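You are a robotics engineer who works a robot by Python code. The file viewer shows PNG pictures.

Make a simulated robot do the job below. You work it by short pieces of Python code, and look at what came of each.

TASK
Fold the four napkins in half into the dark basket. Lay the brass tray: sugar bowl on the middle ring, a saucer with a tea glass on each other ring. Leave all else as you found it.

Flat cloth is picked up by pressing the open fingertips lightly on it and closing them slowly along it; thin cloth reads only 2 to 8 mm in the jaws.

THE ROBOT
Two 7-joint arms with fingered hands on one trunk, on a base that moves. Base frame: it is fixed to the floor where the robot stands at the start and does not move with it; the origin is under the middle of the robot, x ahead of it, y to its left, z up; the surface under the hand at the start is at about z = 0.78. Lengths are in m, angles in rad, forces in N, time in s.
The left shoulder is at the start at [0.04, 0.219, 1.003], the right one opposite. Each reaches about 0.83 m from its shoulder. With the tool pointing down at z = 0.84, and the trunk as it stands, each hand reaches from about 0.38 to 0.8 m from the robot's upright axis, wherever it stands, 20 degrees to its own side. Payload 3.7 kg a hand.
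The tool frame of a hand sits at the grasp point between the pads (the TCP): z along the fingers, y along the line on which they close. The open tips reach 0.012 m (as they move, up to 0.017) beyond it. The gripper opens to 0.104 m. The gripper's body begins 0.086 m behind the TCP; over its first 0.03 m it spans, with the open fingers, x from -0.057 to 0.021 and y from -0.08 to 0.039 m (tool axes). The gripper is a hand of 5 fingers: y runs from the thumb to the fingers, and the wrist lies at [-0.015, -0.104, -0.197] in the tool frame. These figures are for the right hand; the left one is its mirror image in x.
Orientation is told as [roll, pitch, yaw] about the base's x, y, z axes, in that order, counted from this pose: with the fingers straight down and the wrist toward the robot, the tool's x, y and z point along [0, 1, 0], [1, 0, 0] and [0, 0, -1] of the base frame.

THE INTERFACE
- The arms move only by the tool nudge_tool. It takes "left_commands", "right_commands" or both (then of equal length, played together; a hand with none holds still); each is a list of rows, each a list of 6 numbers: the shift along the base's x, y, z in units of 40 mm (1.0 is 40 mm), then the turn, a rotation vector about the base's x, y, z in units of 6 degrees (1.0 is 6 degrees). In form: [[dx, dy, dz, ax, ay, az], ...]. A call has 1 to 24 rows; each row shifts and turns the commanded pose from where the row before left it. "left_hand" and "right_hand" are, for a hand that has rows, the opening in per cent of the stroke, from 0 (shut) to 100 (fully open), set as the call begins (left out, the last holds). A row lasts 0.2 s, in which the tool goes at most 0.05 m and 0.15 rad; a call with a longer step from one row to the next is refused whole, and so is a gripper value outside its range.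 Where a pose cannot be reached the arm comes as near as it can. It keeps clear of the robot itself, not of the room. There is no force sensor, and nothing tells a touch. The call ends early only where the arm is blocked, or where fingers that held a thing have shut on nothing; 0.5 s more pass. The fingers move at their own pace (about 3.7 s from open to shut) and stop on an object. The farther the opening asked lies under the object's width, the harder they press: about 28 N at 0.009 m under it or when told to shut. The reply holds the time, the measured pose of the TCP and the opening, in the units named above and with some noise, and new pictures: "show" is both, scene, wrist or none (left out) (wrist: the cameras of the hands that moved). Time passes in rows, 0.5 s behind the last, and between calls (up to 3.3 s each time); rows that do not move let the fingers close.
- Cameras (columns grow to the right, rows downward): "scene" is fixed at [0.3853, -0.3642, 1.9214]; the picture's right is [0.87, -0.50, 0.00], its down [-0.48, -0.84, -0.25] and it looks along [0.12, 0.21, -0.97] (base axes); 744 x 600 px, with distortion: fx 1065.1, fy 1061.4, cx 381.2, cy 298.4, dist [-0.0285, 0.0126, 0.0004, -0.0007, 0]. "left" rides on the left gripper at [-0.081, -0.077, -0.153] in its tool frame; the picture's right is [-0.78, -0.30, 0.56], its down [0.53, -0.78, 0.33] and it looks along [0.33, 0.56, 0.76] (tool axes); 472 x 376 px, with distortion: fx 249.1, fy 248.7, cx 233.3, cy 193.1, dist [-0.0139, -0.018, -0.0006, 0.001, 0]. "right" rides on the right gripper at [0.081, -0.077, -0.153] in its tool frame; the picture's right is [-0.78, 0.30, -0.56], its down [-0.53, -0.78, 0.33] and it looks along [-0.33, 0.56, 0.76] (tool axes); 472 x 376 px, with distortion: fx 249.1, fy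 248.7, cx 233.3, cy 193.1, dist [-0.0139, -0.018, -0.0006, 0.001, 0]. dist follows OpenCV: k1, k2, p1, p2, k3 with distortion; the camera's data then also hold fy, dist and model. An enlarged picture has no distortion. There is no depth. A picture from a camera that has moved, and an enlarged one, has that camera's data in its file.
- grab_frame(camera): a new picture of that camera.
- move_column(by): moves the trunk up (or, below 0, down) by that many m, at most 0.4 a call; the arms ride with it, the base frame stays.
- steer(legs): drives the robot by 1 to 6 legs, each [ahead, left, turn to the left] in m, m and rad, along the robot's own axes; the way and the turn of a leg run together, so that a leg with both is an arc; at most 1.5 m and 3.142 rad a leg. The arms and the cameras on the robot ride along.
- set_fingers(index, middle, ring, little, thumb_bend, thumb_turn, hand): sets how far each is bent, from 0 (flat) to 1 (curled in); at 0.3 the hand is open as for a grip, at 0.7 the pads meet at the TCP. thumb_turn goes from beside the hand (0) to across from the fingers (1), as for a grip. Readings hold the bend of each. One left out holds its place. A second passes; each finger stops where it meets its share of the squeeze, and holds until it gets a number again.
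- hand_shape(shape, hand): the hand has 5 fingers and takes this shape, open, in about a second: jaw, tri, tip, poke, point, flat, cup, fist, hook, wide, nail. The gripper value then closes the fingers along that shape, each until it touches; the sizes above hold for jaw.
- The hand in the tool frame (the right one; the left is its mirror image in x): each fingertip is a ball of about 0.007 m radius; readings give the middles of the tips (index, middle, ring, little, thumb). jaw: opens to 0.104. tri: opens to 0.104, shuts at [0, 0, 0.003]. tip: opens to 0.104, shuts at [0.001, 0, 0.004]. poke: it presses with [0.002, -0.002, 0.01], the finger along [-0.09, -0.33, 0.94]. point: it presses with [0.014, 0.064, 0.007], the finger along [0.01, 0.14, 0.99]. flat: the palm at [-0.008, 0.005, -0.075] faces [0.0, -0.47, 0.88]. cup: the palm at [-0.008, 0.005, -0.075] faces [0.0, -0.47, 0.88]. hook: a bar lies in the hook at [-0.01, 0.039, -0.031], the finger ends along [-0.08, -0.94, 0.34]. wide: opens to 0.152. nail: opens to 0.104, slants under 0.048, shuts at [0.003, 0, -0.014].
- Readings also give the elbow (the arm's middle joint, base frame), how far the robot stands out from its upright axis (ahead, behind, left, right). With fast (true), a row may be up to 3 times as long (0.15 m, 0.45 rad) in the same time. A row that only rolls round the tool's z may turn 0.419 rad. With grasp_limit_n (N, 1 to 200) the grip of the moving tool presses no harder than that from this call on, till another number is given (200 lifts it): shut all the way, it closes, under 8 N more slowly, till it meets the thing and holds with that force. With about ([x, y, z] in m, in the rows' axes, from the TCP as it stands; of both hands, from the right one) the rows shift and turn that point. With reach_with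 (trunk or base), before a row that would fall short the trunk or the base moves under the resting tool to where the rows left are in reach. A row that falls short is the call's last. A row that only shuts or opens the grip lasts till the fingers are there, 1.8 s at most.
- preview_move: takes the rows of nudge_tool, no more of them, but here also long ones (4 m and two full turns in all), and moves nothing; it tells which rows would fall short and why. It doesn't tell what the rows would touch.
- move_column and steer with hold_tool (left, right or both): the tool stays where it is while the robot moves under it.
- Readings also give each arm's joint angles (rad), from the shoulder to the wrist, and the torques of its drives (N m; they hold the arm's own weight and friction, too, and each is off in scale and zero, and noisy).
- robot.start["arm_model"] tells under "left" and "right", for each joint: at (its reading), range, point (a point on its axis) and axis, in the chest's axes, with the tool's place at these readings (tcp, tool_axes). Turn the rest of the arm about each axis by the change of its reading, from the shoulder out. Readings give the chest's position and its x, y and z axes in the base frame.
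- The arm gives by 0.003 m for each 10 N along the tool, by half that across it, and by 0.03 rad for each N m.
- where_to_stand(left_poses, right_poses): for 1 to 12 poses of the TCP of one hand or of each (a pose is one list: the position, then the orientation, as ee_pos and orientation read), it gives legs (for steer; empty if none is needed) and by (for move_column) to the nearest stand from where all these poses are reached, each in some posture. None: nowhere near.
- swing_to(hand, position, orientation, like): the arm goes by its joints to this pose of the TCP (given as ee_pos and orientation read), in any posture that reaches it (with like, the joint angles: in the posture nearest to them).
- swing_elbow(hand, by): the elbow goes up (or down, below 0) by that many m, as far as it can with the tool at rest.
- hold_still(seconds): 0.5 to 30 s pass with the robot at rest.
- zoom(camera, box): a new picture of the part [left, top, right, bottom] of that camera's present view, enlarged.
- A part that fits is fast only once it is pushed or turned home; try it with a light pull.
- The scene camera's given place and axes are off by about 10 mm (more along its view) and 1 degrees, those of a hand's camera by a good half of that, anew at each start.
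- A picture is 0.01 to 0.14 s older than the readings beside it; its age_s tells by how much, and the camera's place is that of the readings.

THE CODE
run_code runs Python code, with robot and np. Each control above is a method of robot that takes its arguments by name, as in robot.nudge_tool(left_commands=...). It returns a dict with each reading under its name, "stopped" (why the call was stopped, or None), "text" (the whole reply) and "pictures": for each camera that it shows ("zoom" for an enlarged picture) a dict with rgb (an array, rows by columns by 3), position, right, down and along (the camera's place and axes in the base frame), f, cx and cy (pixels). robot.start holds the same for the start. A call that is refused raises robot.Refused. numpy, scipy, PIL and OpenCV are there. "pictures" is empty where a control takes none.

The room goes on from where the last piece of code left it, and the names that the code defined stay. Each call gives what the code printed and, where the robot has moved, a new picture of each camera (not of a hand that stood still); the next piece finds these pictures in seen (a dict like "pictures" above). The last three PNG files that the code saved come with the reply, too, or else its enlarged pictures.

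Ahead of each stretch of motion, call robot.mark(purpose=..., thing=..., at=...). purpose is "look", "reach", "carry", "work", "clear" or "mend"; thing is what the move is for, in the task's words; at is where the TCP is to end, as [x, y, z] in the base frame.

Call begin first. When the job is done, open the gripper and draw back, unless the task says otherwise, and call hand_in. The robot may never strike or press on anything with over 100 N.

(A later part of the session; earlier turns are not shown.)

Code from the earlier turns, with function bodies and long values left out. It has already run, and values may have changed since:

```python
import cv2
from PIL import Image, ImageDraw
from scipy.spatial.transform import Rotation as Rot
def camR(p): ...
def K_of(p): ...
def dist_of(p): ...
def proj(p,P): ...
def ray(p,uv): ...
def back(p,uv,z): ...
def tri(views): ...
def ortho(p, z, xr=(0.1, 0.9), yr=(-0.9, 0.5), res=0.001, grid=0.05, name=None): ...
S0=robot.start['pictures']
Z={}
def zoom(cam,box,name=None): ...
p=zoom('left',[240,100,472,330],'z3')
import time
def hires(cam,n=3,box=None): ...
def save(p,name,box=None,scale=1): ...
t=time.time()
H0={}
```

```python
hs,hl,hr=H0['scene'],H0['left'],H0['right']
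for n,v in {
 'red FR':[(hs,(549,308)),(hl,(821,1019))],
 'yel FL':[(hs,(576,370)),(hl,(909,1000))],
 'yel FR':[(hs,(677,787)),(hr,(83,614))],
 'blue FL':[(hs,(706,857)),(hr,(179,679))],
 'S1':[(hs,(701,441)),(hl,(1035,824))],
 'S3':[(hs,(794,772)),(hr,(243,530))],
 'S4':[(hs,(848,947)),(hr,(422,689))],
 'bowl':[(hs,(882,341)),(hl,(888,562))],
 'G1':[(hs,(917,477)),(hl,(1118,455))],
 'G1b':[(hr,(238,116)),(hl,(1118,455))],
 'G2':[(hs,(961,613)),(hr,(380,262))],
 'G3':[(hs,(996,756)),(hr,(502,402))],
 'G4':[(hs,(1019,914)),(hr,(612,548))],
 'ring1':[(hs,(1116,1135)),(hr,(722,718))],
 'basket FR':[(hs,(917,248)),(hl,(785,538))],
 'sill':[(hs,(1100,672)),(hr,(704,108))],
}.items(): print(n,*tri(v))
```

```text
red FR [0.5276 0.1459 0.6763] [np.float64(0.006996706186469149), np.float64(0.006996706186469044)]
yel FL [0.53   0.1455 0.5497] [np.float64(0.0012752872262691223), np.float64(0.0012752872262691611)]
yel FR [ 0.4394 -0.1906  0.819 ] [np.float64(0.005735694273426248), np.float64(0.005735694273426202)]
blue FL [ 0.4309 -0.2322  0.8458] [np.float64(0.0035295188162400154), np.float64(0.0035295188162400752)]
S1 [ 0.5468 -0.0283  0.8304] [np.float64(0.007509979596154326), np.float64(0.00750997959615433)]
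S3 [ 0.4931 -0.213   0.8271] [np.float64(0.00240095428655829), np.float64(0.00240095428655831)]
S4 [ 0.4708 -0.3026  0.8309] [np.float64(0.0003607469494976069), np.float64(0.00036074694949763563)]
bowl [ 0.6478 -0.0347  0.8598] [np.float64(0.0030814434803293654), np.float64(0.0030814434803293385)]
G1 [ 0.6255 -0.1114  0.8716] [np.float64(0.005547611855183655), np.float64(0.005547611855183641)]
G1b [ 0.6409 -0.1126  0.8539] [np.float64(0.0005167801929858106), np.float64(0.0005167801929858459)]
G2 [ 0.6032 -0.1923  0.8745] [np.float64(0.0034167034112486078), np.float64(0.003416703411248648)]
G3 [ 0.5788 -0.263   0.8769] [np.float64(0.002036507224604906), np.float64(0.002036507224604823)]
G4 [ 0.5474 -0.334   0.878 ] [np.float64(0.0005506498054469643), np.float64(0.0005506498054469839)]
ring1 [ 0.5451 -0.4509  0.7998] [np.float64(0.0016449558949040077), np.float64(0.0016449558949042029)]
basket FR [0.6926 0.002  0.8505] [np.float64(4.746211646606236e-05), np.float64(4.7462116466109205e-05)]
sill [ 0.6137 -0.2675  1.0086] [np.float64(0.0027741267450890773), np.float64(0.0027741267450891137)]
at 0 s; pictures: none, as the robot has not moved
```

```python
from scipy.optimize import least_squares
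from scipy.ndimage import map_coordinates, gaussian_filter1d
def feat(p,kind):
    im=p['rgb'].astype(np.float32); R,G,B=im[...,0],im[...,1],im[...,2]
    if kind in('saucer',): return R            # bright inside, darker outside
    if kind=='bowl': return (R-G)/(R+G+B+20)*400
    if kind=='glass': return -G
    if kind=='ring': return B
def circfit(p,uv0,z,r0,kind,w=0.006,n=120,skip=None,it=3):
    c=back(p,uv0,z)[0][:2] if len(uv0)==2 else np.array(uv0[:2]); r=r0; F=feat(p,kind)
    valid=(p['rgb'].sum(2)>6).astype(np.float32)
    for k in range(it):
        a=np.linspace(0,2*np.pi,n,endpoint=False); s=np.linspace(-w,w,81)
        P=np.stack([c[0]+np.outer(np.cos(a),r+s),c[1]+np.outer(np.sin(a),r+s),np.full((n,len(s)),z)],-1)
        uv=proj(p,P.reshape(-1,3)); pr=map_coordinates(F,[uv[:,1],uv[:,0]],order=1,cval=0).reshape(n,-1)
        ok=map_coordinates(valid,[uv[:,1],uv[:,0]],order=1,cval=0).reshape(n,-1).min(1)>0.99
        g=-gaussian_filter1d(pr,max(1.0,0.0003/(s[1]-s[0])),axis=1,order=1,mode='nearest'); j=g.argmax(1); st=g.max(1)
        ok&=(j>1)&(j<len(s)-2)&(st>0.3*np.median(st[ok]))
        E=P[np.arange(n),j][ok]
        best=None; rng=np.random.default_rng(0)
        for _ in range(300):
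            q=E[rng.choice(len(E),3,replace=False),:2]
            try: sol=np.linalg.solve(np.c_[2*q,np.ones(3)],(q**2).sum(1))
            except: continue
            rr=np.sqrt(max(sol[2]+sol[0]**2+sol[1]**2,1e-9))
            if abs(rr-r0)>0.25*r0: continue
            inl=np.abs(np.linalg.norm(E[:,:2]-sol[:2],axis=1)-rr)<0.0006
            if best is None or inl.sum()>best.sum(): best=inl
        q=E[best,:2]; sol=np.linalg.lstsq(np.c_[2*q,np.ones(len(q))],(q**2).sum(1),rcond=None)[0]
        c=sol[:2]; r=np.sqrt(sol[2]+c@c); w=max(w*0.5,0.002)
    return dict(c=c,r=r,uv=proj(p,E[best]),n=int(best.sum()))
def draw(p,uvs,name,box=None,scale=1,col=(0,255,255)):
    im=p['rgb'].copy()
    for uv in uvs:
        for q in np.atleast_2d(uv):
            if abs(q[0])<1e4-1: cv2.circle(im,(int(round(q[0])),int(round(q[1]))),1,col,-1)
    save(im,name,box,scale)
VIEWS={'s0':hs,'l0':hl,'r0':hr}
COBS=[]  # (view,name,uv)
spec={'s0':{'S1':(701,441),'S2':(746,603),'S3':(794,772),'S4':(848,947),'B':(882,341),'G1':(917,477),'G2':(961,613),'G3':(996,756),'G4':(1019,914),'R1':(1116,1135)},
 'l0':{'S1':(1035,824),'S2':(1350,765),'B':(888,562),'G1':(1115,455),'G2':(1410,330)},
 'r0':{'S2':(50,352),'S3':(243,530),'S4':(422,689),'G1':(238,116),'G2':(380,262),'G3':(502,402),'G4':(612,548),'R1':(722,718),'R2':(624,860),'R4':(948,950),'R5':(895,1100)}}
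geo={'S':(0.795,0.0425,'saucer'),'B':(0.835,0.028,'bowl'),'G':(0.855,0.0265,'glass'),'R':(0.783,0.0445,'ring')}
for v,d in spec.items():
    U=[]
    for nme,uv in d.items():
        z,r,k=geo[nme[0]]
        try: o=circfit(VIEWS[v],uv,z,r,k,w=0.007)
        except Exception as e: print(v,nme,e); continue
        print(v,nme,o['c'],round(o['r'],4),o['n']); COBS.append((v,nme,o['uv'])); U.append(o['uv'])
    draw(VIEWS[v],U,'d_'+v)
```

```text
s0 S1 [ 0.5442 -0.0182] 0.0418 118
s0 S2 [ 0.52   -0.1117] 0.0418 120
s0 S3 [ 0.4958 -0.2053] 0.0418 120
s0 S4 [ 0.4738 -0.3005] 0.0417 97
s0 B [ 0.6528 -0.0295] 0.0253 102
s0 G1 [ 0.6242 -0.1117] 0.0257 90
s0 G2 [ 0.6068 -0.1855] 0.0258 93
s0 G3 [ 0.5835 -0.2588] 0.0256 77
s0 G4 [ 0.5526 -0.3334] 0.0258 106
s0 R1 [ 0.5458 -0.4537] 0.0436 81
l0 S1 [ 0.5633 -0.02  ] 0.0415 120
l0 S2 [ 0.5399 -0.1128] 0.0415 81
l0 B [ 0.666  -0.0275] 0.0245 101
l0 G1 [ 0.6427 -0.1116] 0.0257 86
l0 G2 [ 0.6273 -0.1862] 0.0245 58
r0 S2 [ 0.5346 -0.115 ] 0.0428 72
r0 S3 [ 0.5093 -0.2099] 0.0425 120
r0 S4 [ 0.4861 -0.3057] 0.0422 120
r0 G1 [ 0.6437 -0.113 ] 0.0254 81
r0 G2 [ 0.6246 -0.1889] 0.0252 80
r0 G3 [ 0.6001 -0.2637] 0.0253 75
r0 G4 [ 0.5651 -0.3397] 0.026 78
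r0 R1 [ 0.5578 -0.4602] 0.0442 120
r0 R2 [ 0.4609 -0.434 ] 0.044 94
r0 R4 [ 0.5017 -0.6667] 0.044 80
r0 R5 [ 0.4053 -0.6402] 0.0437 68
at 0 s; pictures: d_s0.png, d_l0.png, d_r0.png
```

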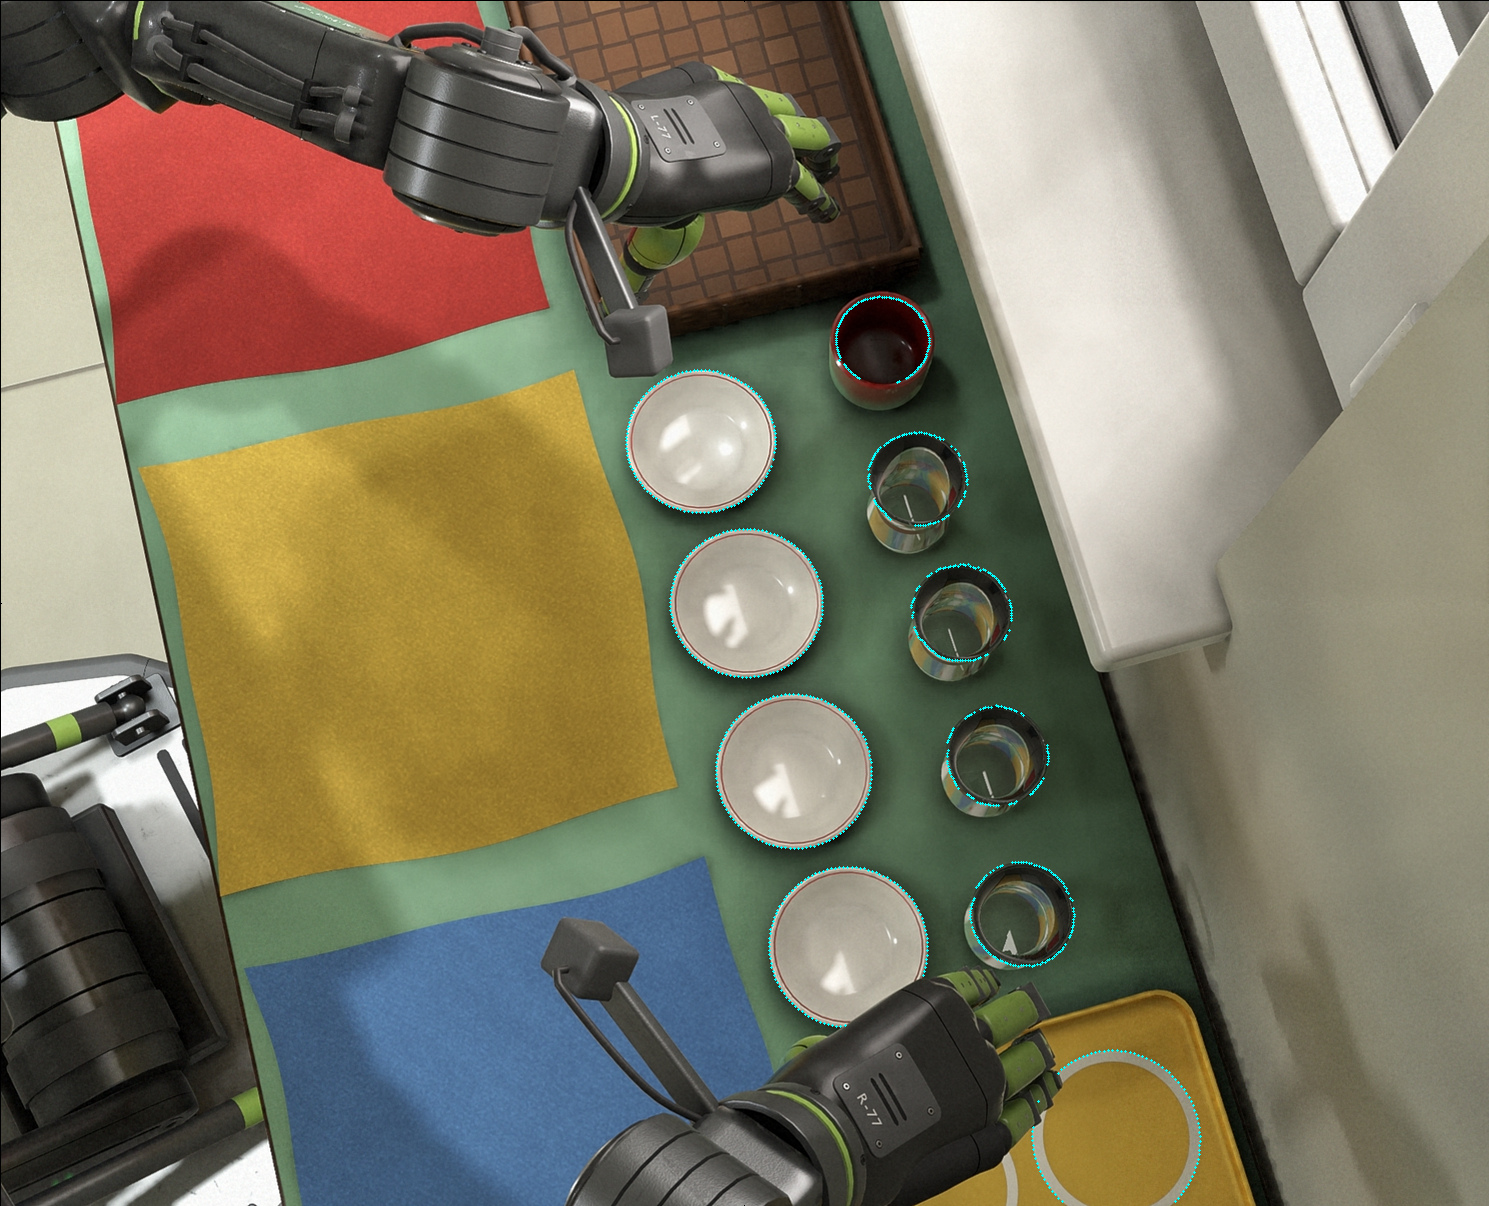

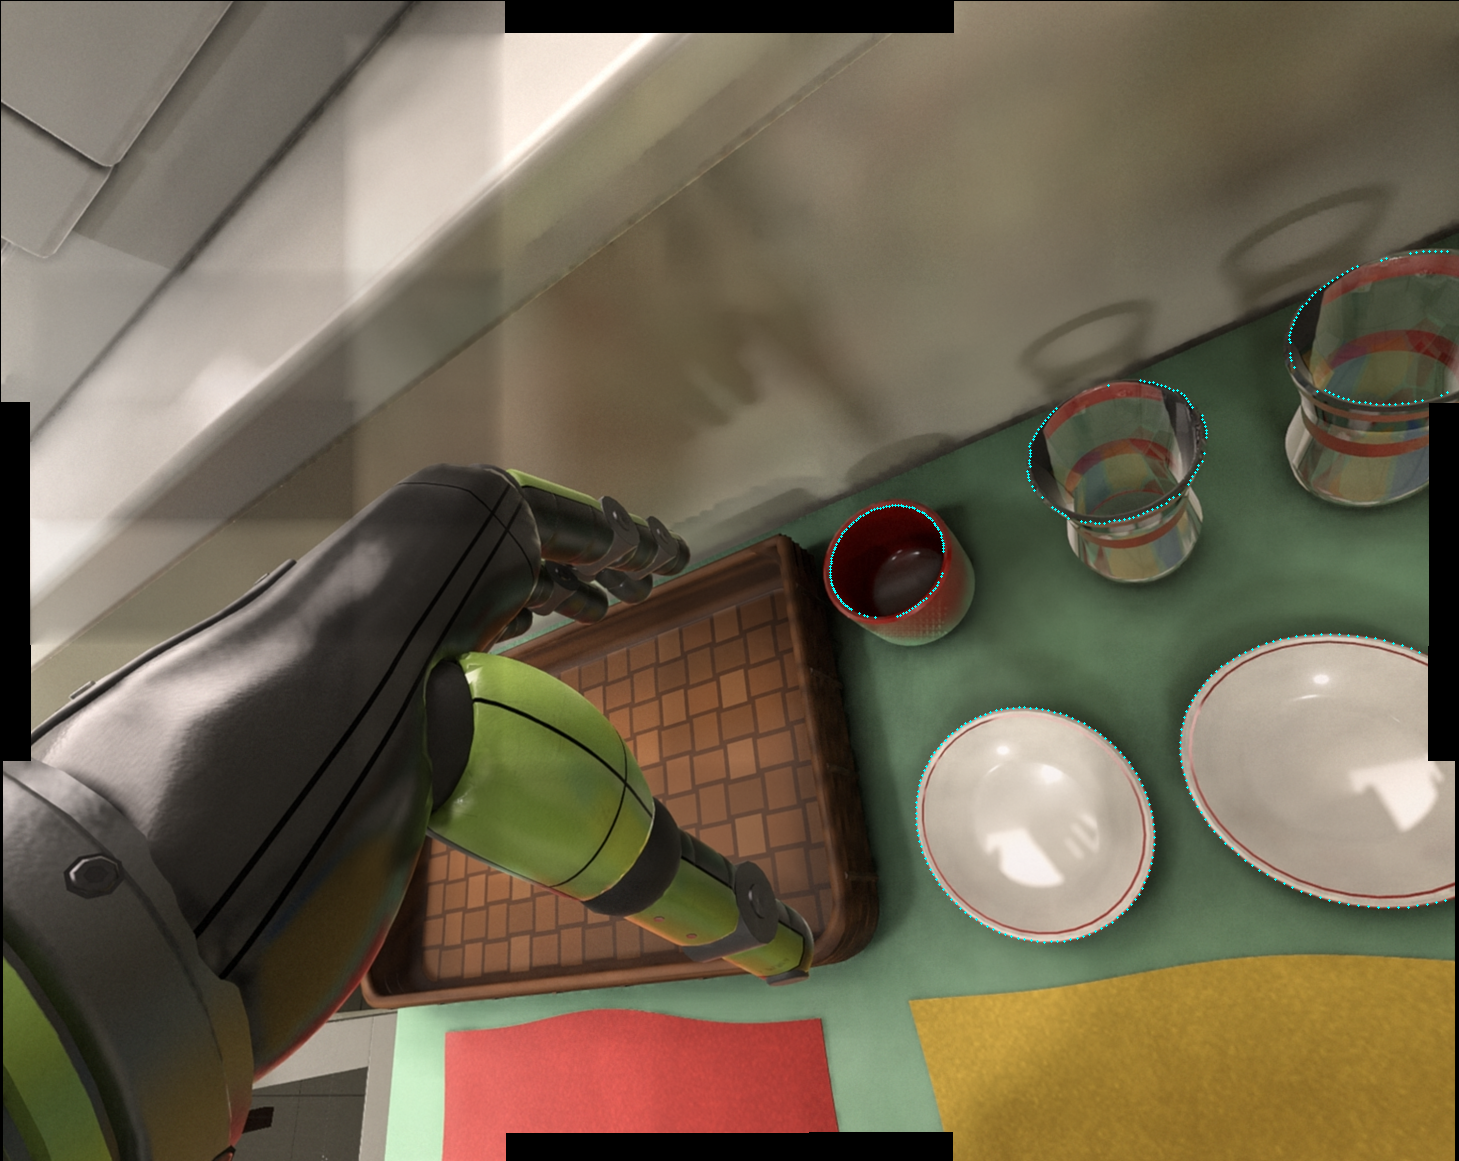

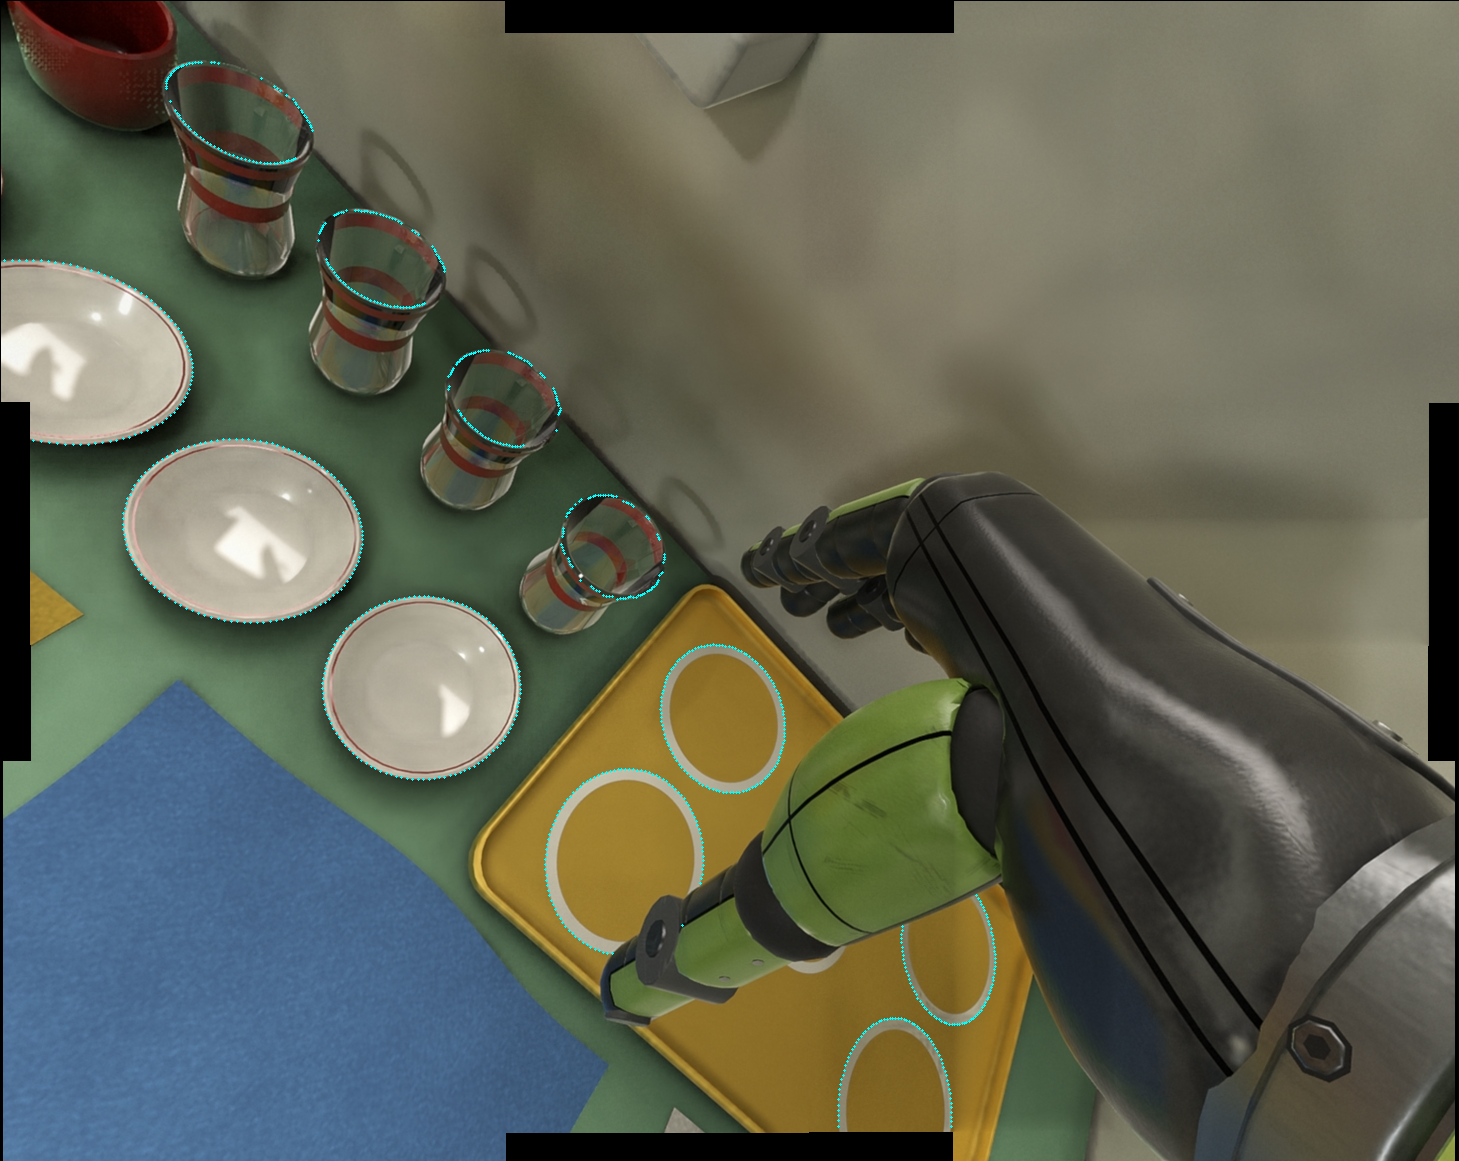

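```python
POBS=[('s0','redFR',(549,308)),('l0','redFR',(821.5,1019)),('s0','yelFL',(576,370)),('l0','yelFL',(909,1000)),
      ('s0','yelFR',(677,787)),('r0','yelFR',(83,614)),('s0','bluFL',(706,857)),('r0','bluFL',(179,679))]
def corr(p,m,e=None):
    # m: mount correction in camera axes (t, rotvec); e: per-view correction (world t, world rotvec)
    R=camR(p); q=dict(p); pos=np.array(p['position'])+m[:3]@R; R2=Rot.from_rotvec(m[3:]).as_matrix().T@R
    if e is not None: pos=pos+e[:3]; R2=R2@Rot.from_rotvec(e[3:]).as_matrix().T
    q['position']=pos; q['right'],q['down'],q['along']=R2; return q
def ba(verbose=True,ztprior=(0.78,0.01)):
    idx={};x0=[]
    def add(n,v): idx[n]=slice(len(x0),len(x0)+len(v)); x0.extend(v)
    for c in['scene','left','right']: add(c,[0]*6)
    for v,p in VIEWS.items():
        if p['cam']!='scene': add('v'+v,[0]*6)
    for k,(z,r,_) in geo.items(): add('zr'+k,[z,r])
    add('zt',[0.78])
    for v,n,uv in COBS:
        if n not in idx: add(n,list(back(VIEWS[v],uv,geo[n[0]][0])[:,:2].mean(0)))
    for v,n,uv in POBS:
        if n not in idx: add(n,list(back(VIEWS[v],uv,0.78)[0,:2]))
    def cams(x): return {v:corr(p,x[idx[p['cam']]],x[idx['v'+v]] if 'v'+v in idx else None) for v,p in VIEWS.items()}
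    def f(x):
        C=cams(x);r=[]
        for v,n,uv in COBS:
            z,rad=x[idx['zr'+n[0]]]; P=back(C[v],uv[::3],z)[:,:2]
            s={'S':0.0003,'R':0.0003,'G':0.0015,'B':0.001}[n[0]]
            r.append((np.linalg.norm(P-x[idx[n]],axis=1)-rad)/s*0.5)
        for v,n,uv in POBS: r.append((back(C[v],uv,x[idx['zt']][0])[0,:2]-x[idx[n]])/0.0005)
        r.append(x[idx['scene']]/np.array([.007,.007,.015,.012,.012,.012]))
        for c in['left','right']: r.append(x[idx[c]]/np.array([.004,.004,.005,.007,.007,.007]))
        for v in VIEWS:
            if 'v'+v in idx: r.append(x[idx['v'+v]]/np.array([.002,.002,.002,.004,.004,.004]))
        r.append((x[idx['zt']]-ztprior[0])/ztprior[1])
        return np.concatenate(r)
    s=least_squares(f,np.array(x0,float),x_scale=0.01,loss='soft_l1',f_scale=2.0)
    cov=np.linalg.pinv(s.jac.T@s.jac); sd=np.sqrt(np.diag(cov))
    out={n:s.x[i] for n,i in idx.items()}
    if verbose:
        print('cost',s.cost,len(s.fun))
        for n,i in idx.items(): print(n,s.x[i],'+-',sd[i])
    return out,cams(s.x)
E,C=ba()
```

```text
cost 22.781867244368076 865
scene [-0.0014 -0.0015 -0.0012  0.0004  0.0126 -0.0023] +- [0.0052 0.0047 0.0117 0.0038 0.0048 0.0057]
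left [ 0.002   0.0013 -0.0048 -0.0009  0.0045  0.0066] +- [0.0034 0.0032 0.0041 0.0058 0.0056 0.0057]
right [-0.0002 -0.0032  0.003  -0.0061 -0.0041 -0.0098] +- [0.0032 0.0035 0.0038 0.0049 0.0043 0.0054]
vl0 [-0.0008 -0.0004  0.0002  0.0001  0.0017 -0.0018] +- [0.002  0.0019 0.0019 0.0037 0.0039 0.0039]
vr0 [ 0.0008  0.0003 -0.0001 -0.001   0.0032  0.0014] +- [0.002  0.0019 0.0019 0.0036 0.004  0.0038]
zrS [0.7936 0.0419] +- [0.0058 0.0006]
zrB [0.8201 0.0259] +- [0.0058 0.0005]
zrG [0.8567 0.0253] +- [0.0052 0.0004]
zrR [0.7805 0.044 ] +- [0.0061 0.0006]
zt [0.7781] +- [0.0061]
S1 [ 0.557  -0.0226] +- [0.0042 0.0041]
S2 [ 0.5327 -0.1163] +- [0.0039 0.0034]
S3 [ 0.5084 -0.21  ] +- [0.0038 0.0032]
S4 [ 0.4862 -0.3054] +- [0.0038 0.0036]
B [ 0.6692 -0.0292] +- [0.005  0.0041]
G1 [ 0.6361 -0.1159] +- [0.0046 0.0035]
G2 [ 0.6189 -0.1902] +- [0.0044 0.0034]
G3 [ 0.5957 -0.2633] +- [0.0043 0.0035]
G4 [ 0.5638 -0.338 ] +- [0.0041 0.0039]
R1 [ 0.559  -0.4594] +- [0.0044 0.005 ]
R2 [ 0.4623 -0.4343] +- [0.0039 0.0047]
R4 [ 0.5048 -0.6683] +- [0.0047 0.0075]
R5 [ 0.4082 -0.6431] +- [0.0045 0.0071]
redFR [0.523  0.0951] +- [0.0042 0.0052]
yelFL [0.5179 0.0547] +- [0.0041 0.0048]
yelFR [ 0.4504 -0.1844] +- [0.0037 0.0033]
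bluFL [ 0.445 -0.225] +- [0.0037 0.0033]
at 0 s; pictures: none, as the robot has not moved
```

```python
TH=np.radians(-14.55)
RT=np.array([[np.cos(TH),-np.sin(TH),0],[np.sin(TH),np.cos(TH),0],[0,0,1]])
def W(u,v=None,z=None):
    a=np.array(u if v is None else [u,v,z],float); return a@RT.T
def T(P):
    P=np.array(P,float)
    return P@RT if P.shape[-1]==3 else P@RT[:2,:2]
def orthoT(p,z,ur=(0.15,0.8),vr=(-0.7,0.6),res=0.001,grid=0.05,name=None):
    xs=np.arange(ur[1],ur[0],-res); ys=np.arange(vr[1],vr[0],-res)
    X,Y=np.meshgrid(xs,ys,indexing='ij'); P=W(np.stack([X.ravel(),Y.ravel(),np.full(X.size,z)],1))
    uv=proj(p,P).astype(np.float32)
    im=cv2.remap(p['rgb'],uv[:,0].reshape(X.shape),uv[:,1].reshape(X.shape),cv2.INTER_LINEAR)
    if grid:
        im=im.copy();ov=im.copy()
        for x in np.arange(np.ceil(ur[0]/grid)*grid,ur[1],grid):
            r=int(round((ur[1]-x)/res)); cv2.line(ov,(0,r),(im.shape[1],r),(0,255,255),1); cv2.putText(im,f'{x:.2f}',(2,r-2),0,0.4,(255,255,255),1)
        for y in np.arange(np.ceil(vr[0]/grid)*grid,vr[1],grid):
            c=int(round((vr[1]-y)/res)); cv2.line(ov,(c,0),(c,im.shape[0]),(0,255,255),1); cv2.putText(im,f'{y:.2f}',(c+2,12),0,0.4,(255,255,255),1)
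        im=cv2.addWeighted(im,0.75,ov,0.25,0)
    if name: Image.fromarray(im).save(name+'.png')
    return im
ZT=0.778
for v in C: orthoT(C[v],ZT,name='o_'+v)
for n in E:
    if len(E[n])==2 and not n.startswith('zr'): print(n,T(E[n]))
def bt(v,uv,z): return T(back(C[v] if isinstance(v,str) else v,uv,z))
print('yellow',bt('s0',[(576,370),(677,787),(221,895),(139,467)],ZT))
print('red',bt('s0',[(549,308),(117,404)],ZT),bt('l0',[(445,1033)],ZT))
print('blue',bt('s0',[(706,857),(245,967)],ZT),bt('r0',[(608,1065)],ZT))
print('white',bt('r0',[(674,1108)],ZT))
print('table front',bt('s0',[(58,125),(285,1200)],ZT),'back',bt('s0',[(1105,680),(1272,1200)],ZT), 'left',bt('l0',[(398,1012),(386,1155)],ZT))
for n,v in {'basketFR':[(C['s0'],(917,248)),(C['l0'],(785,538))],'sill':[(C['s0'],(1100,672)),(C['r0'],(704,108))]}.items():
    X,r=tri(v); print(n,T(X),r)
```

```text
S1 [0.5448 0.1181]
S2 [0.5449 0.0213]
S3 [ 0.5448 -0.0756]
S4 [ 0.5473 -0.1735]
B [0.6551 0.1399]
G1 [0.6448 0.0477]
G2 [ 0.6468 -0.0286]
G3 [ 0.6427 -0.1052]
G4 [ 0.6307 -0.1855]
R1 [ 0.6565 -0.3043]
R2 [ 0.5566 -0.3042]
R4 [ 0.6565 -0.52  ]
R5 [ 0.5567 -0.5199]
redFR [0.4823 0.2235]
yelFL [0.4875 0.183 ]
yelFR [ 0.4823 -0.0653]
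bluFL [ 0.4872 -0.106 ]
yellow [[ 0.488   0.1829  0.778 ]
 [ 0.4822 -0.0652  0.778 ]
 [ 0.2314 -0.0574  0.778 ]
 [ 0.2361  0.1908  0.778 ]]
red [[0.4823 0.2238 0.778 ]
 [0.2314 0.2309 0.778 ]] [[0.4866 0.4694 0.778 ]]
blue [[ 0.4876 -0.1062  0.778 ]
 [ 0.2359 -0.0982  0.778 ]] [[ 0.4821 -0.3536  0.778 ]]
white [[ 0.4863 -0.3943  0.778 ]]
table front [[ 0.2315  0.4106  0.778 ]
 [ 0.2311 -0.2206  0.778 ]] back [[ 0.7257 -0.0697  0.778 ]
 [ 0.7257 -0.3568  0.778 ]] left [[0.4997 0.5161 0.778 ]
 [0.428  0.5151 0.778 ]]
basketFR [0.6911 0.1896 0.8118] [np.float64(0.0011142243493865592), np.float64(0.001114224349386397)]
sill [ 0.6742 -0.1013  0.9983] [np.float64(0.00010893613460985531), np.float64(0.00010893613460989475)]
at 0 s; pictures: o_s0.png, o_l0.png, o_r0.png
```

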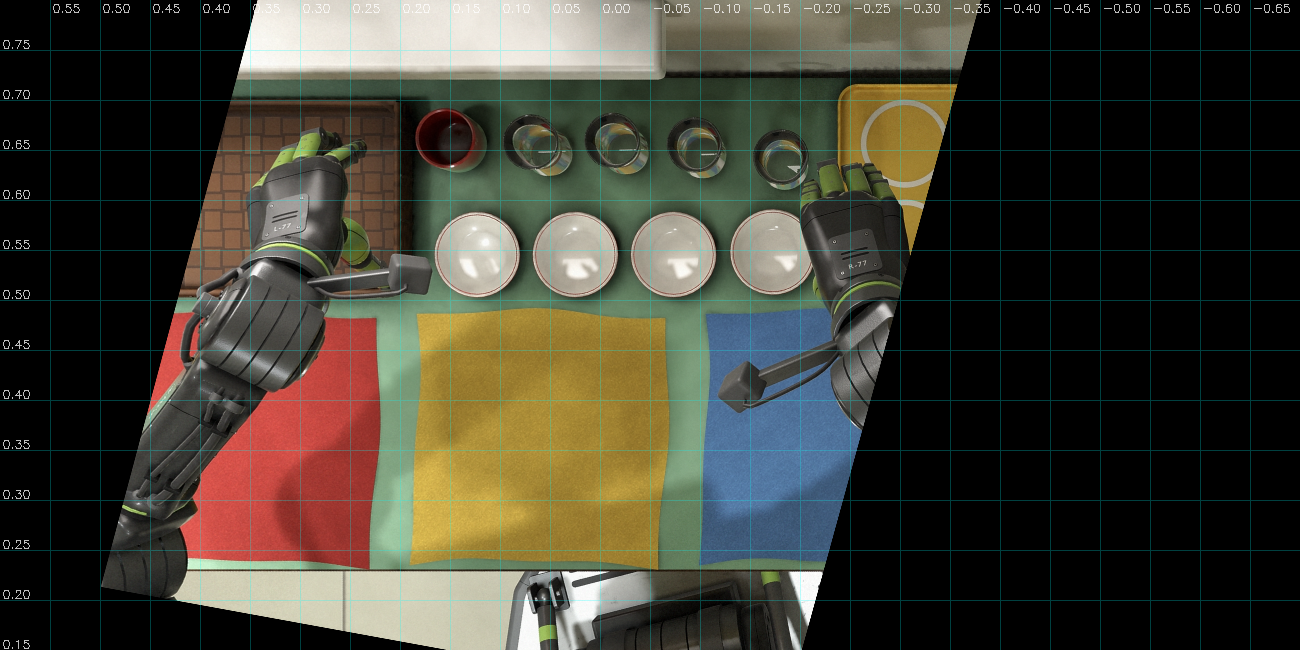

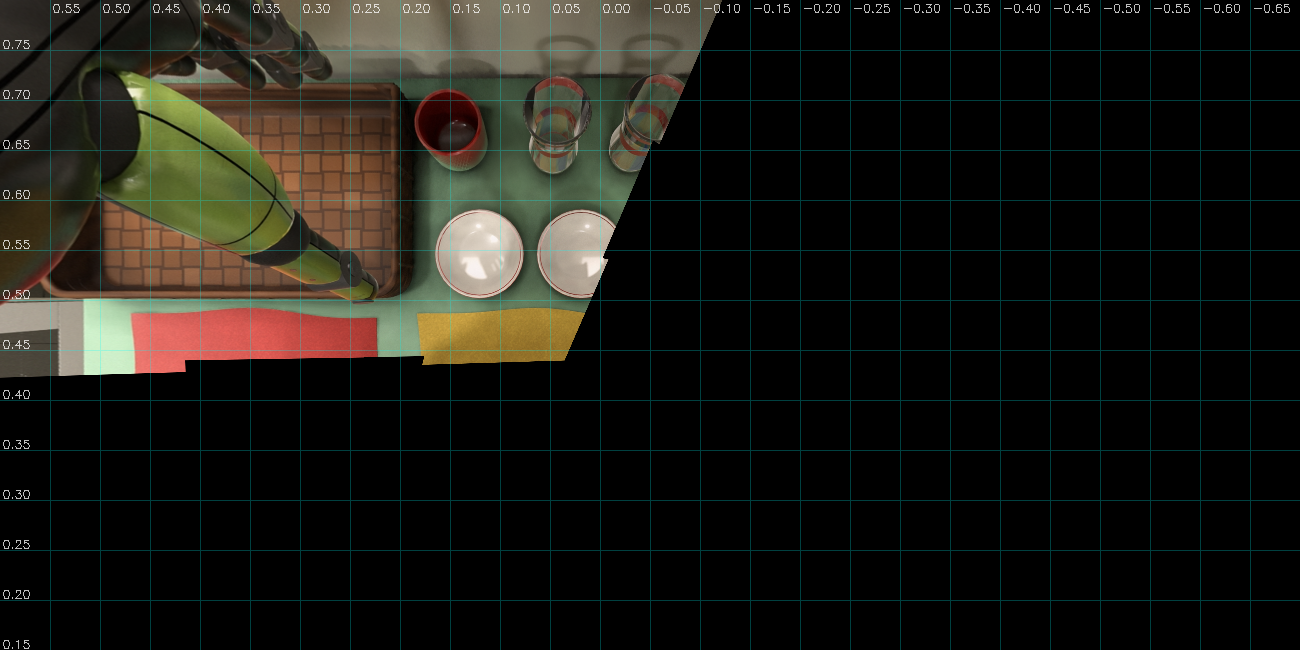

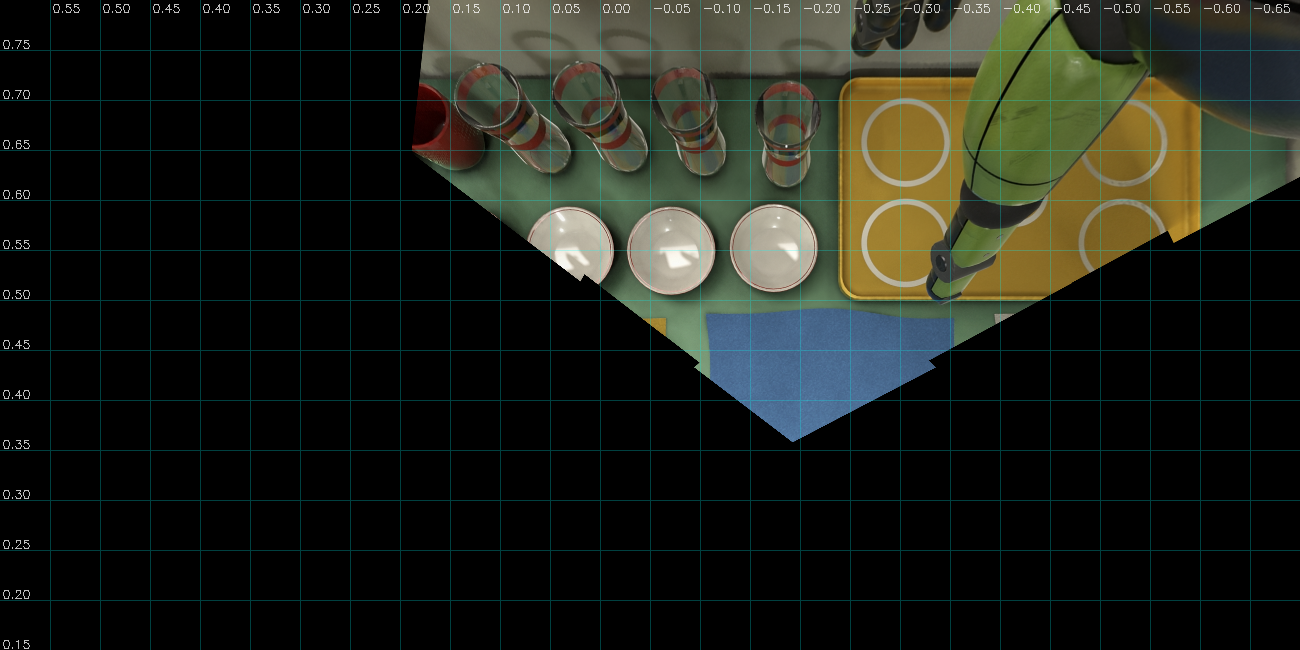

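```python
zoom('left',[60,300,160,376],'z1'); zoom('scene',[0,300,160,600],'z2'); zoom('right',[300,300,400,376],'z3')
```

```text
at 0 s; pictures: z1.png, z2.png, z3.png
```

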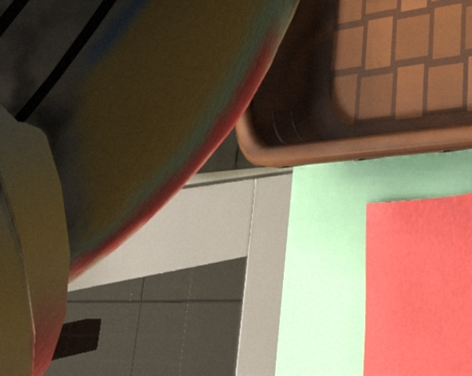

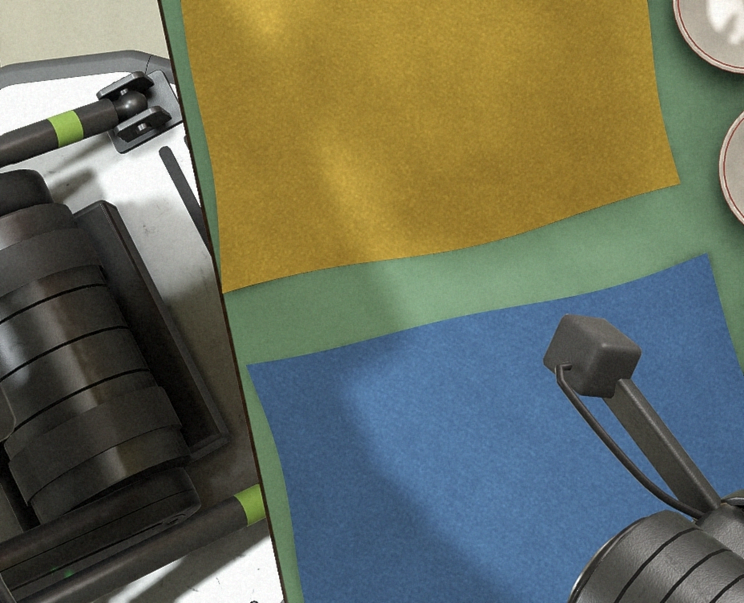

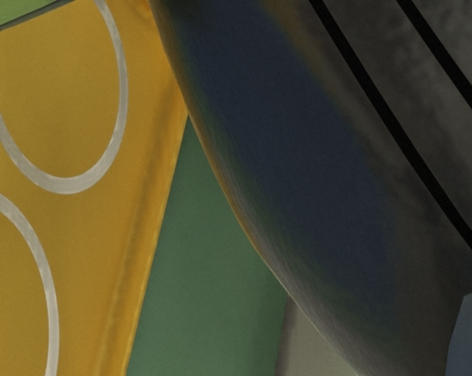

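```python
for z in [0,0.1,0.2,0.3,0.4]:
    print(z, back(C['s0'],[(0,675),(130,655),(168,668),(125,705),(262,1103),(255,1200)],z)[:,:2].round(3).tolist())
R0=np.array([[0,1,0],[1,0,0],[0,0,-1]],float).T   # columns: tool axes at zero orientation
def Rori(o): return Rot.from_euler('xyz',o).as_matrix()@R0
def ori(R): return Rot.from_matrix(R@R0.T).as_euler('xyz')
def pose(u,v,z,yaw=0,pitch=0,roll=0):
    return list(W(u,v,z))+[np.radians(roll),np.radians(pitch),TH+np.radians(yaw)]
for vc in [0.351,0.063]:
    r=robot.where_to_stand(left_poses=[pose(0.362,vc+0.105,0.79),pose(0.65,0.455,0.80),pose(0.362,vc+0.105,0.95)],right_poses=[pose(0.362,vc-0.105,0.79),pose(0.65,0.245,0.80),pose(0.362,vc-0.105,0.95)])
    print(r['text'])
```

```text
0 [[0.004, 0.338], [0.116, 0.296], [0.141, 0.268], [0.092, 0.256], [0.041, -0.126], [-0.001, -0.197]]
0.1 [[0.024, 0.302], [0.13, 0.262], [0.154, 0.235], [0.107, 0.224], [0.059, -0.139], [0.019, -0.205]]
0.2 [[0.044, 0.265], [0.144, 0.228], [0.166, 0.202], [0.122, 0.191], [0.077, -0.151], [0.039, -0.214]]
0.3 [[0.063, 0.229], [0.158, 0.193], [0.179, 0.169], [0.137, 0.159], [0.094, -0.163], [0.059, -0.223]]
0.4 [[0.083, 0.193], [0.172, 0.159], [0.192, 0.137], [0.153, 0.127], [0.112, -0.175], [0.079, -0.231]]
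legs: [[0.15, 0.0, 0.0]]
by: 0.1
legs: [[0.075, 0.3, 0.0]]
by: 0.0
at 0 s; pictures: scene
```

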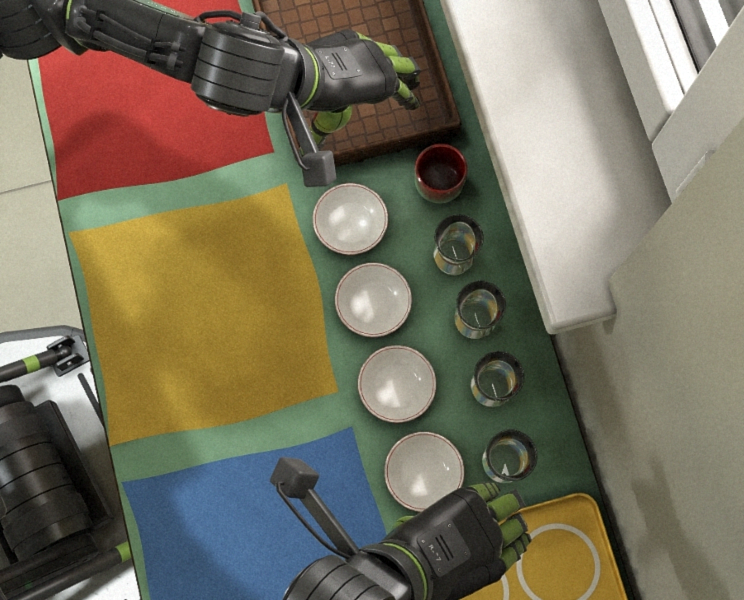

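```python
AM=robot.start['arm_model']
def fk(side,q,full=False):
    m=AM[side]; R=np.eye(3); t=np.zeros(3); pts=[]; axs=[]
    for i in range(7):
        a=np.array(m['axis'][i]); a=a/np.linalg.norm(a); p=np.array(m['point'][i])
        pts.append(R@p+t); axs.append(R@a)
        Ri=Rot.from_rotvec(a*(q[i]-m['at'][i])).as_matrix()
        t=R@(p-Ri@p)+t; R=R@Ri
    P=R@np.array(m['tcp'])+t; Rt=R@np.array(m['tool_axes']).T
    return (P,Rt,np.array(pts),np.array(axs)) if full else (P,Rt)
def ik(side,P,R,q0,wmid=0.02):
    rg=np.array(AM[side]['range']); mid=rg.mean(1); half=(rg[:,1]-rg[:,0])/2
    def f(q):
        p,r=fk(side,q)
        return np.r_[(p-P)*100,Rot.from_matrix(r@R.T).as_rotvec()*20,wmid*((q-mid)/half)**3*10,0.02*(q-q0)]
    s=least_squares(f,np.clip(q0,rg[:,0]+1e-3,rg[:,1]-1e-3),bounds=(rg[:,0],rg[:,1]))
    p,r,pts,_=fk(side,s.x,True)
    return s.x,np.linalg.norm(p-P),np.minimum(s.x-rg[:,0],rg[:,1]-s.x),pts[3]
def RTool(yaw=0,pitch=0,roll=0):
    # table-frame tool orientation; pitch>0: fingers point ahead; roll>0: fingers point to the left
    return Rot.from_euler('xyz',np.radians([roll,-pitch,yaw])).as_matrix()@R0
qL=np.array(AM['left']['at']); qR=np.array(AM['right']['at'])
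for cz in [1.0,1.1,1.2]:
  for bu in [-0.02,-0.08]:
    print('chest',cz,'bu',bu)
    for (u,dv,z) in [(0.362,0.095,0.79),(0.362,-0.05,0.79),(0.362,-0.05,0.95),(0.64,0.095,0.79),(0.64,-0.05,0.79),(0.362,0.25,0.79),(0.64,0.25,0.79)]:
        q,e,mg,el=ik('left',np.array([u-bu,dv,z-cz]),RTool(0,0,-7),qL)
        print('  ',u,dv,z,'err %.4f'%e,'q',q.round(2),'min margin %.2f'%mg.min(),mg.argmin(),'elbow',(el+[0,0,cz]).round(2))
```

```text
chest 1.0 bu -0.02
   0.362 0.095 0.79 err 0.0000 q [ 1.58  0.77 -1.66  2.42  0.86 -1.48  1.74] min margin 0.10 3 elbow [0.28 0.43 1.  ]
   0.362 -0.05 0.79 err 0.0000 q [ 1.73  0.21 -1.77  2.12  0.97 -1.49  2.04] min margin 0.39 3 elbow [0.35 0.27 1.05]
   0.362 -0.05 0.95 err 0.0000 q [ 2.17  0.25 -1.62  2.01  1.48 -1.44  1.83] min margin 0.51 3 elbow [0.3  0.28 1.17]
   0.64 0.095 0.79 err 0.0000 q [ 1.4   0.4  -1.31  1.21  0.96 -1.16  0.88] min margin 0.80 1 elbow [0.34 0.33 0.95]
   0.64 -0.05 0.79 err 0.0000 q [ 1.46  0.   -1.4   0.9   0.92 -1.15  1.01] min margin 0.40 1 elbow [0.35 0.2  0.97]
   0.362 0.25 0.79 err 0.0000 q [ 1.09  1.39 -1.13  2.44  0.97 -1.2   1.16] min margin 0.08 3 elbow [0.11 0.53 0.97]
   0.64 0.25 0.79 err 0.0000 q [ 1.32  0.69 -1.18  1.23  1.09 -1.1   0.56] min margin 0.90 5 elbow [0.29 0.41 0.94]
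chest 1.0 bu -0.08
   0.362 0.095 0.79 err 0.0000 q [ 1.52  0.75 -1.58  2.21  0.88 -1.4   1.56] min margin 0.31 3 elbow [0.28 0.42 0.99]
   0.362 -0.05 0.79 err 0.0000 q [ 1.64  0.25 -1.7   1.94  0.94 -1.44  1.81] min margin 0.57 5 elbow [0.35 0.28 1.02]
   0.362 -0.05 0.95 err 0.0000 q [ 2.07  0.25 -1.63  1.83  1.41 -1.42  1.66] min margin 0.59 5 elbow [0.31 0.28 1.15]
   0.64 0.095 0.79 err 0.0000 q [ 1.42  0.18 -1.23  0.73  1.   -1.06  0.6 ] min margin 0.58 1 elbow [0.35 0.26 0.96]
   0.64 -0.05 0.79 err 0.0057 q [ 1.51 -0.32 -1.23  0.14  0.98 -0.92  0.57] min margin 0.08 1 elbow [0.33 0.1  0.99]
   0.362 0.25 0.79 err 0.0000 q [ 1.2   1.25 -1.21  2.22  1.   -1.2   1.07] min margin 0.29 3 elbow [0.15 0.52 0.96]
   0.64 0.25 0.79 err 0.0000 q [ 1.37  0.44 -1.08  0.76  1.09 -1.06  0.29] min margin 0.73 3 elbow [0.33 0.34 0.95]
chest 1.1 bu -0.02
   0.362 0.095 0.79 err 0.0000 q [ 1.04  0.77 -1.49  2.33  0.45 -1.49  1.58] min margin 0.19 3 elbow [0.25 0.43 0.98]
   0.362 -0.05 0.79 err 0.0000 q [ 1.28  0.23 -1.72  2.05  0.57 -1.59  1.9 ] min margin 0.42 5 elbow [0.34 0.28 1.01]
   0.362 -0.05 0.95 err 0.0000 q [ 1.93  0.22 -1.73  2.11  1.18 -1.44  2.  ] min margin 0.40 3 elbow [0.33 0.27 1.21]
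   0.64 0.095 0.79 err 0.0000 q [ 1.17  0.35 -1.22  1.13  0.76 -1.04  0.85] min margin 0.75 1 elbow [0.32 0.31 0.99]
   0.64 -0.05 0.79 err 0.0000 q [ 1.27 -0.04 -1.37  0.79  0.75 -1.01  1.  ] min margin 0.36 1 elbow [0.34 0.19 1.01]
   0.362 0.25 0.79 err 0.0000 q [ 0.62  1.31 -1.03  2.35  0.6  -1.05  1.22] min margin 0.17 3 elbow [0.1  0.52 1.03]
   0.64 0.25 0.79 err 0.0000 q [ 1.09  0.62 -1.06  1.15  0.94 -0.97  0.52] min margin 1.02 1 elbow [0.28 0.39 0.98]
chest 1.1 bu -0.08
   0.362 0.095 0.79 err 0.0000 q [ 1.07  0.73 -1.42  2.13  0.54 -1.38  1.46] min margin 0.39 3 elbow [0.26 0.42 0.98]
   0.362 -0.05 0.79 err 0.0000 q [ 1.24  0.26 -1.62  1.87  0.57 -1.48  1.7 ] min margin 0.52 5 elbow [0.33 0.28 1.  ]
   0.362 -0.05 0.95 err 0.0000 q [ 1.83  0.25 -1.69  1.93  1.13 -1.41  1.79] min margin 0.58 3 elbow [0.34 0.28 1.18]
   0.64 0.095 0.79 err 0.0000 q [ 1.27  0.12 -1.19  0.6   0.91 -0.88  0.56] min margin 0.52 1 elbow [0.34 0.24 1.01]
   0.64 -0.05 0.79 err 0.0128 q [ 1.33 -0.31 -1.24  0.14  0.88 -0.73  0.63] min margin 0.09 1 elbow [0.33 0.11 1.04]
   0.362 0.25 0.79 err 0.0000 q [ 0.78  1.18 -1.08  2.14  0.7  -1.05  1.09] min margin 0.37 3 elbow [0.14 0.51 1.01]
   0.64 0.25 0.79 err 0.0000 q [ 1.21  0.37 -0.99  0.63  1.01 -0.89  0.21] min margin 0.59 3 elbow [0.32 0.32 1.  ]
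chest 1.2 bu -0.02
   0.362 0.095 0.79 err 0.0000 q [ 0.42  0.66 -1.1   2.12  0.11 -1.35  1.26] min margin 0.39 3 elbow [0.16 0.4  0.97]
   0.362 -0.05 0.79 err 0.0000 q [ 0.51  0.2  -1.23  1.86 -0.03 -1.53  1.31] min margin 0.48 5 elbow [0.2  0.27 0.93]
   0.362 -0.05 0.95 err 0.0000 q [ 1.57  0.21 -1.77  2.1   0.82 -1.54  2.01] min margin 0.41 3 elbow [0.35 0.27 1.2 ]
   0.64 0.095 0.79 err 0.0000 q [ 1.01  0.24 -1.17  0.9   0.65 -0.83  0.79] min margin 0.65 1 elbow [0.31 0.28 1.04]
   0.64 -0.05 0.79 err 0.0001 q [ 1.13 -0.21 -1.34  0.39  0.69 -0.73  0.88] min margin 0.19 1 elbow [0.32 0.13 1.07]
   0.362 0.25 0.79 err 0.0000 q [ 0.29  1.14 -0.93  2.14  0.33 -0.91  1.2 ] min margin 0.38 3 elbow [0.09 0.5  1.06]
   0.64 0.25 0.79 err 0.0000 q [ 0.93  0.5  -0.97  0.92  0.86 -0.78  0.39] min margin 0.88 3 elbow [0.28 0.36 1.04]
chest 1.2 bu -0.08
   0.362 0.095 0.79 err 0.0000 q [ 0.61  0.63 -1.16  1.94  0.25 -1.25  1.25] min margin 0.58 3 elbow [0.2  0.39 0.99]
   0.362 -0.05 0.79 err 0.0000 q [ 0.75  0.22 -1.35  1.69  0.17 -1.4   1.41] min margin 0.61 5 elbow [0.26 0.27 0.97]
   0.362 -0.05 0.95 err 0.0000 q [ 1.5   0.25 -1.69  1.92  0.8  -1.46  1.79] min margin 0.55 5 elbow [0.35 0.28 1.18]
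   0.64 0.095 0.79 err 0.0074 q [ 1.17 -0.08 -1.09  0.14  0.94 -0.57  0.31] min margin 0.10 3 elbow [0.33 0.18 1.09]
   0.64 -0.05 0.79 err 0.0332 q [ 1.16 -0.29 -1.3   0.13  0.77 -0.53  0.74] min margin 0.10 3 elbow [0.31 0.11 1.09]
   0.362 0.25 0.79 err 0.0000 q [ 0.46  1.03 -0.96  1.95  0.47 -0.91  1.05] min margin 0.56 3 elbow [0.13 0.48 1.05]
   0.64 0.25 0.79 err 0.0055 q [ 1.16  0.16 -0.81  0.14  1.06 -0.6  -0.15] min margin 0.10 3 elbow [0.33 0.26 1.09]
at 0 s; pictures: none, as the robot has not moved
```

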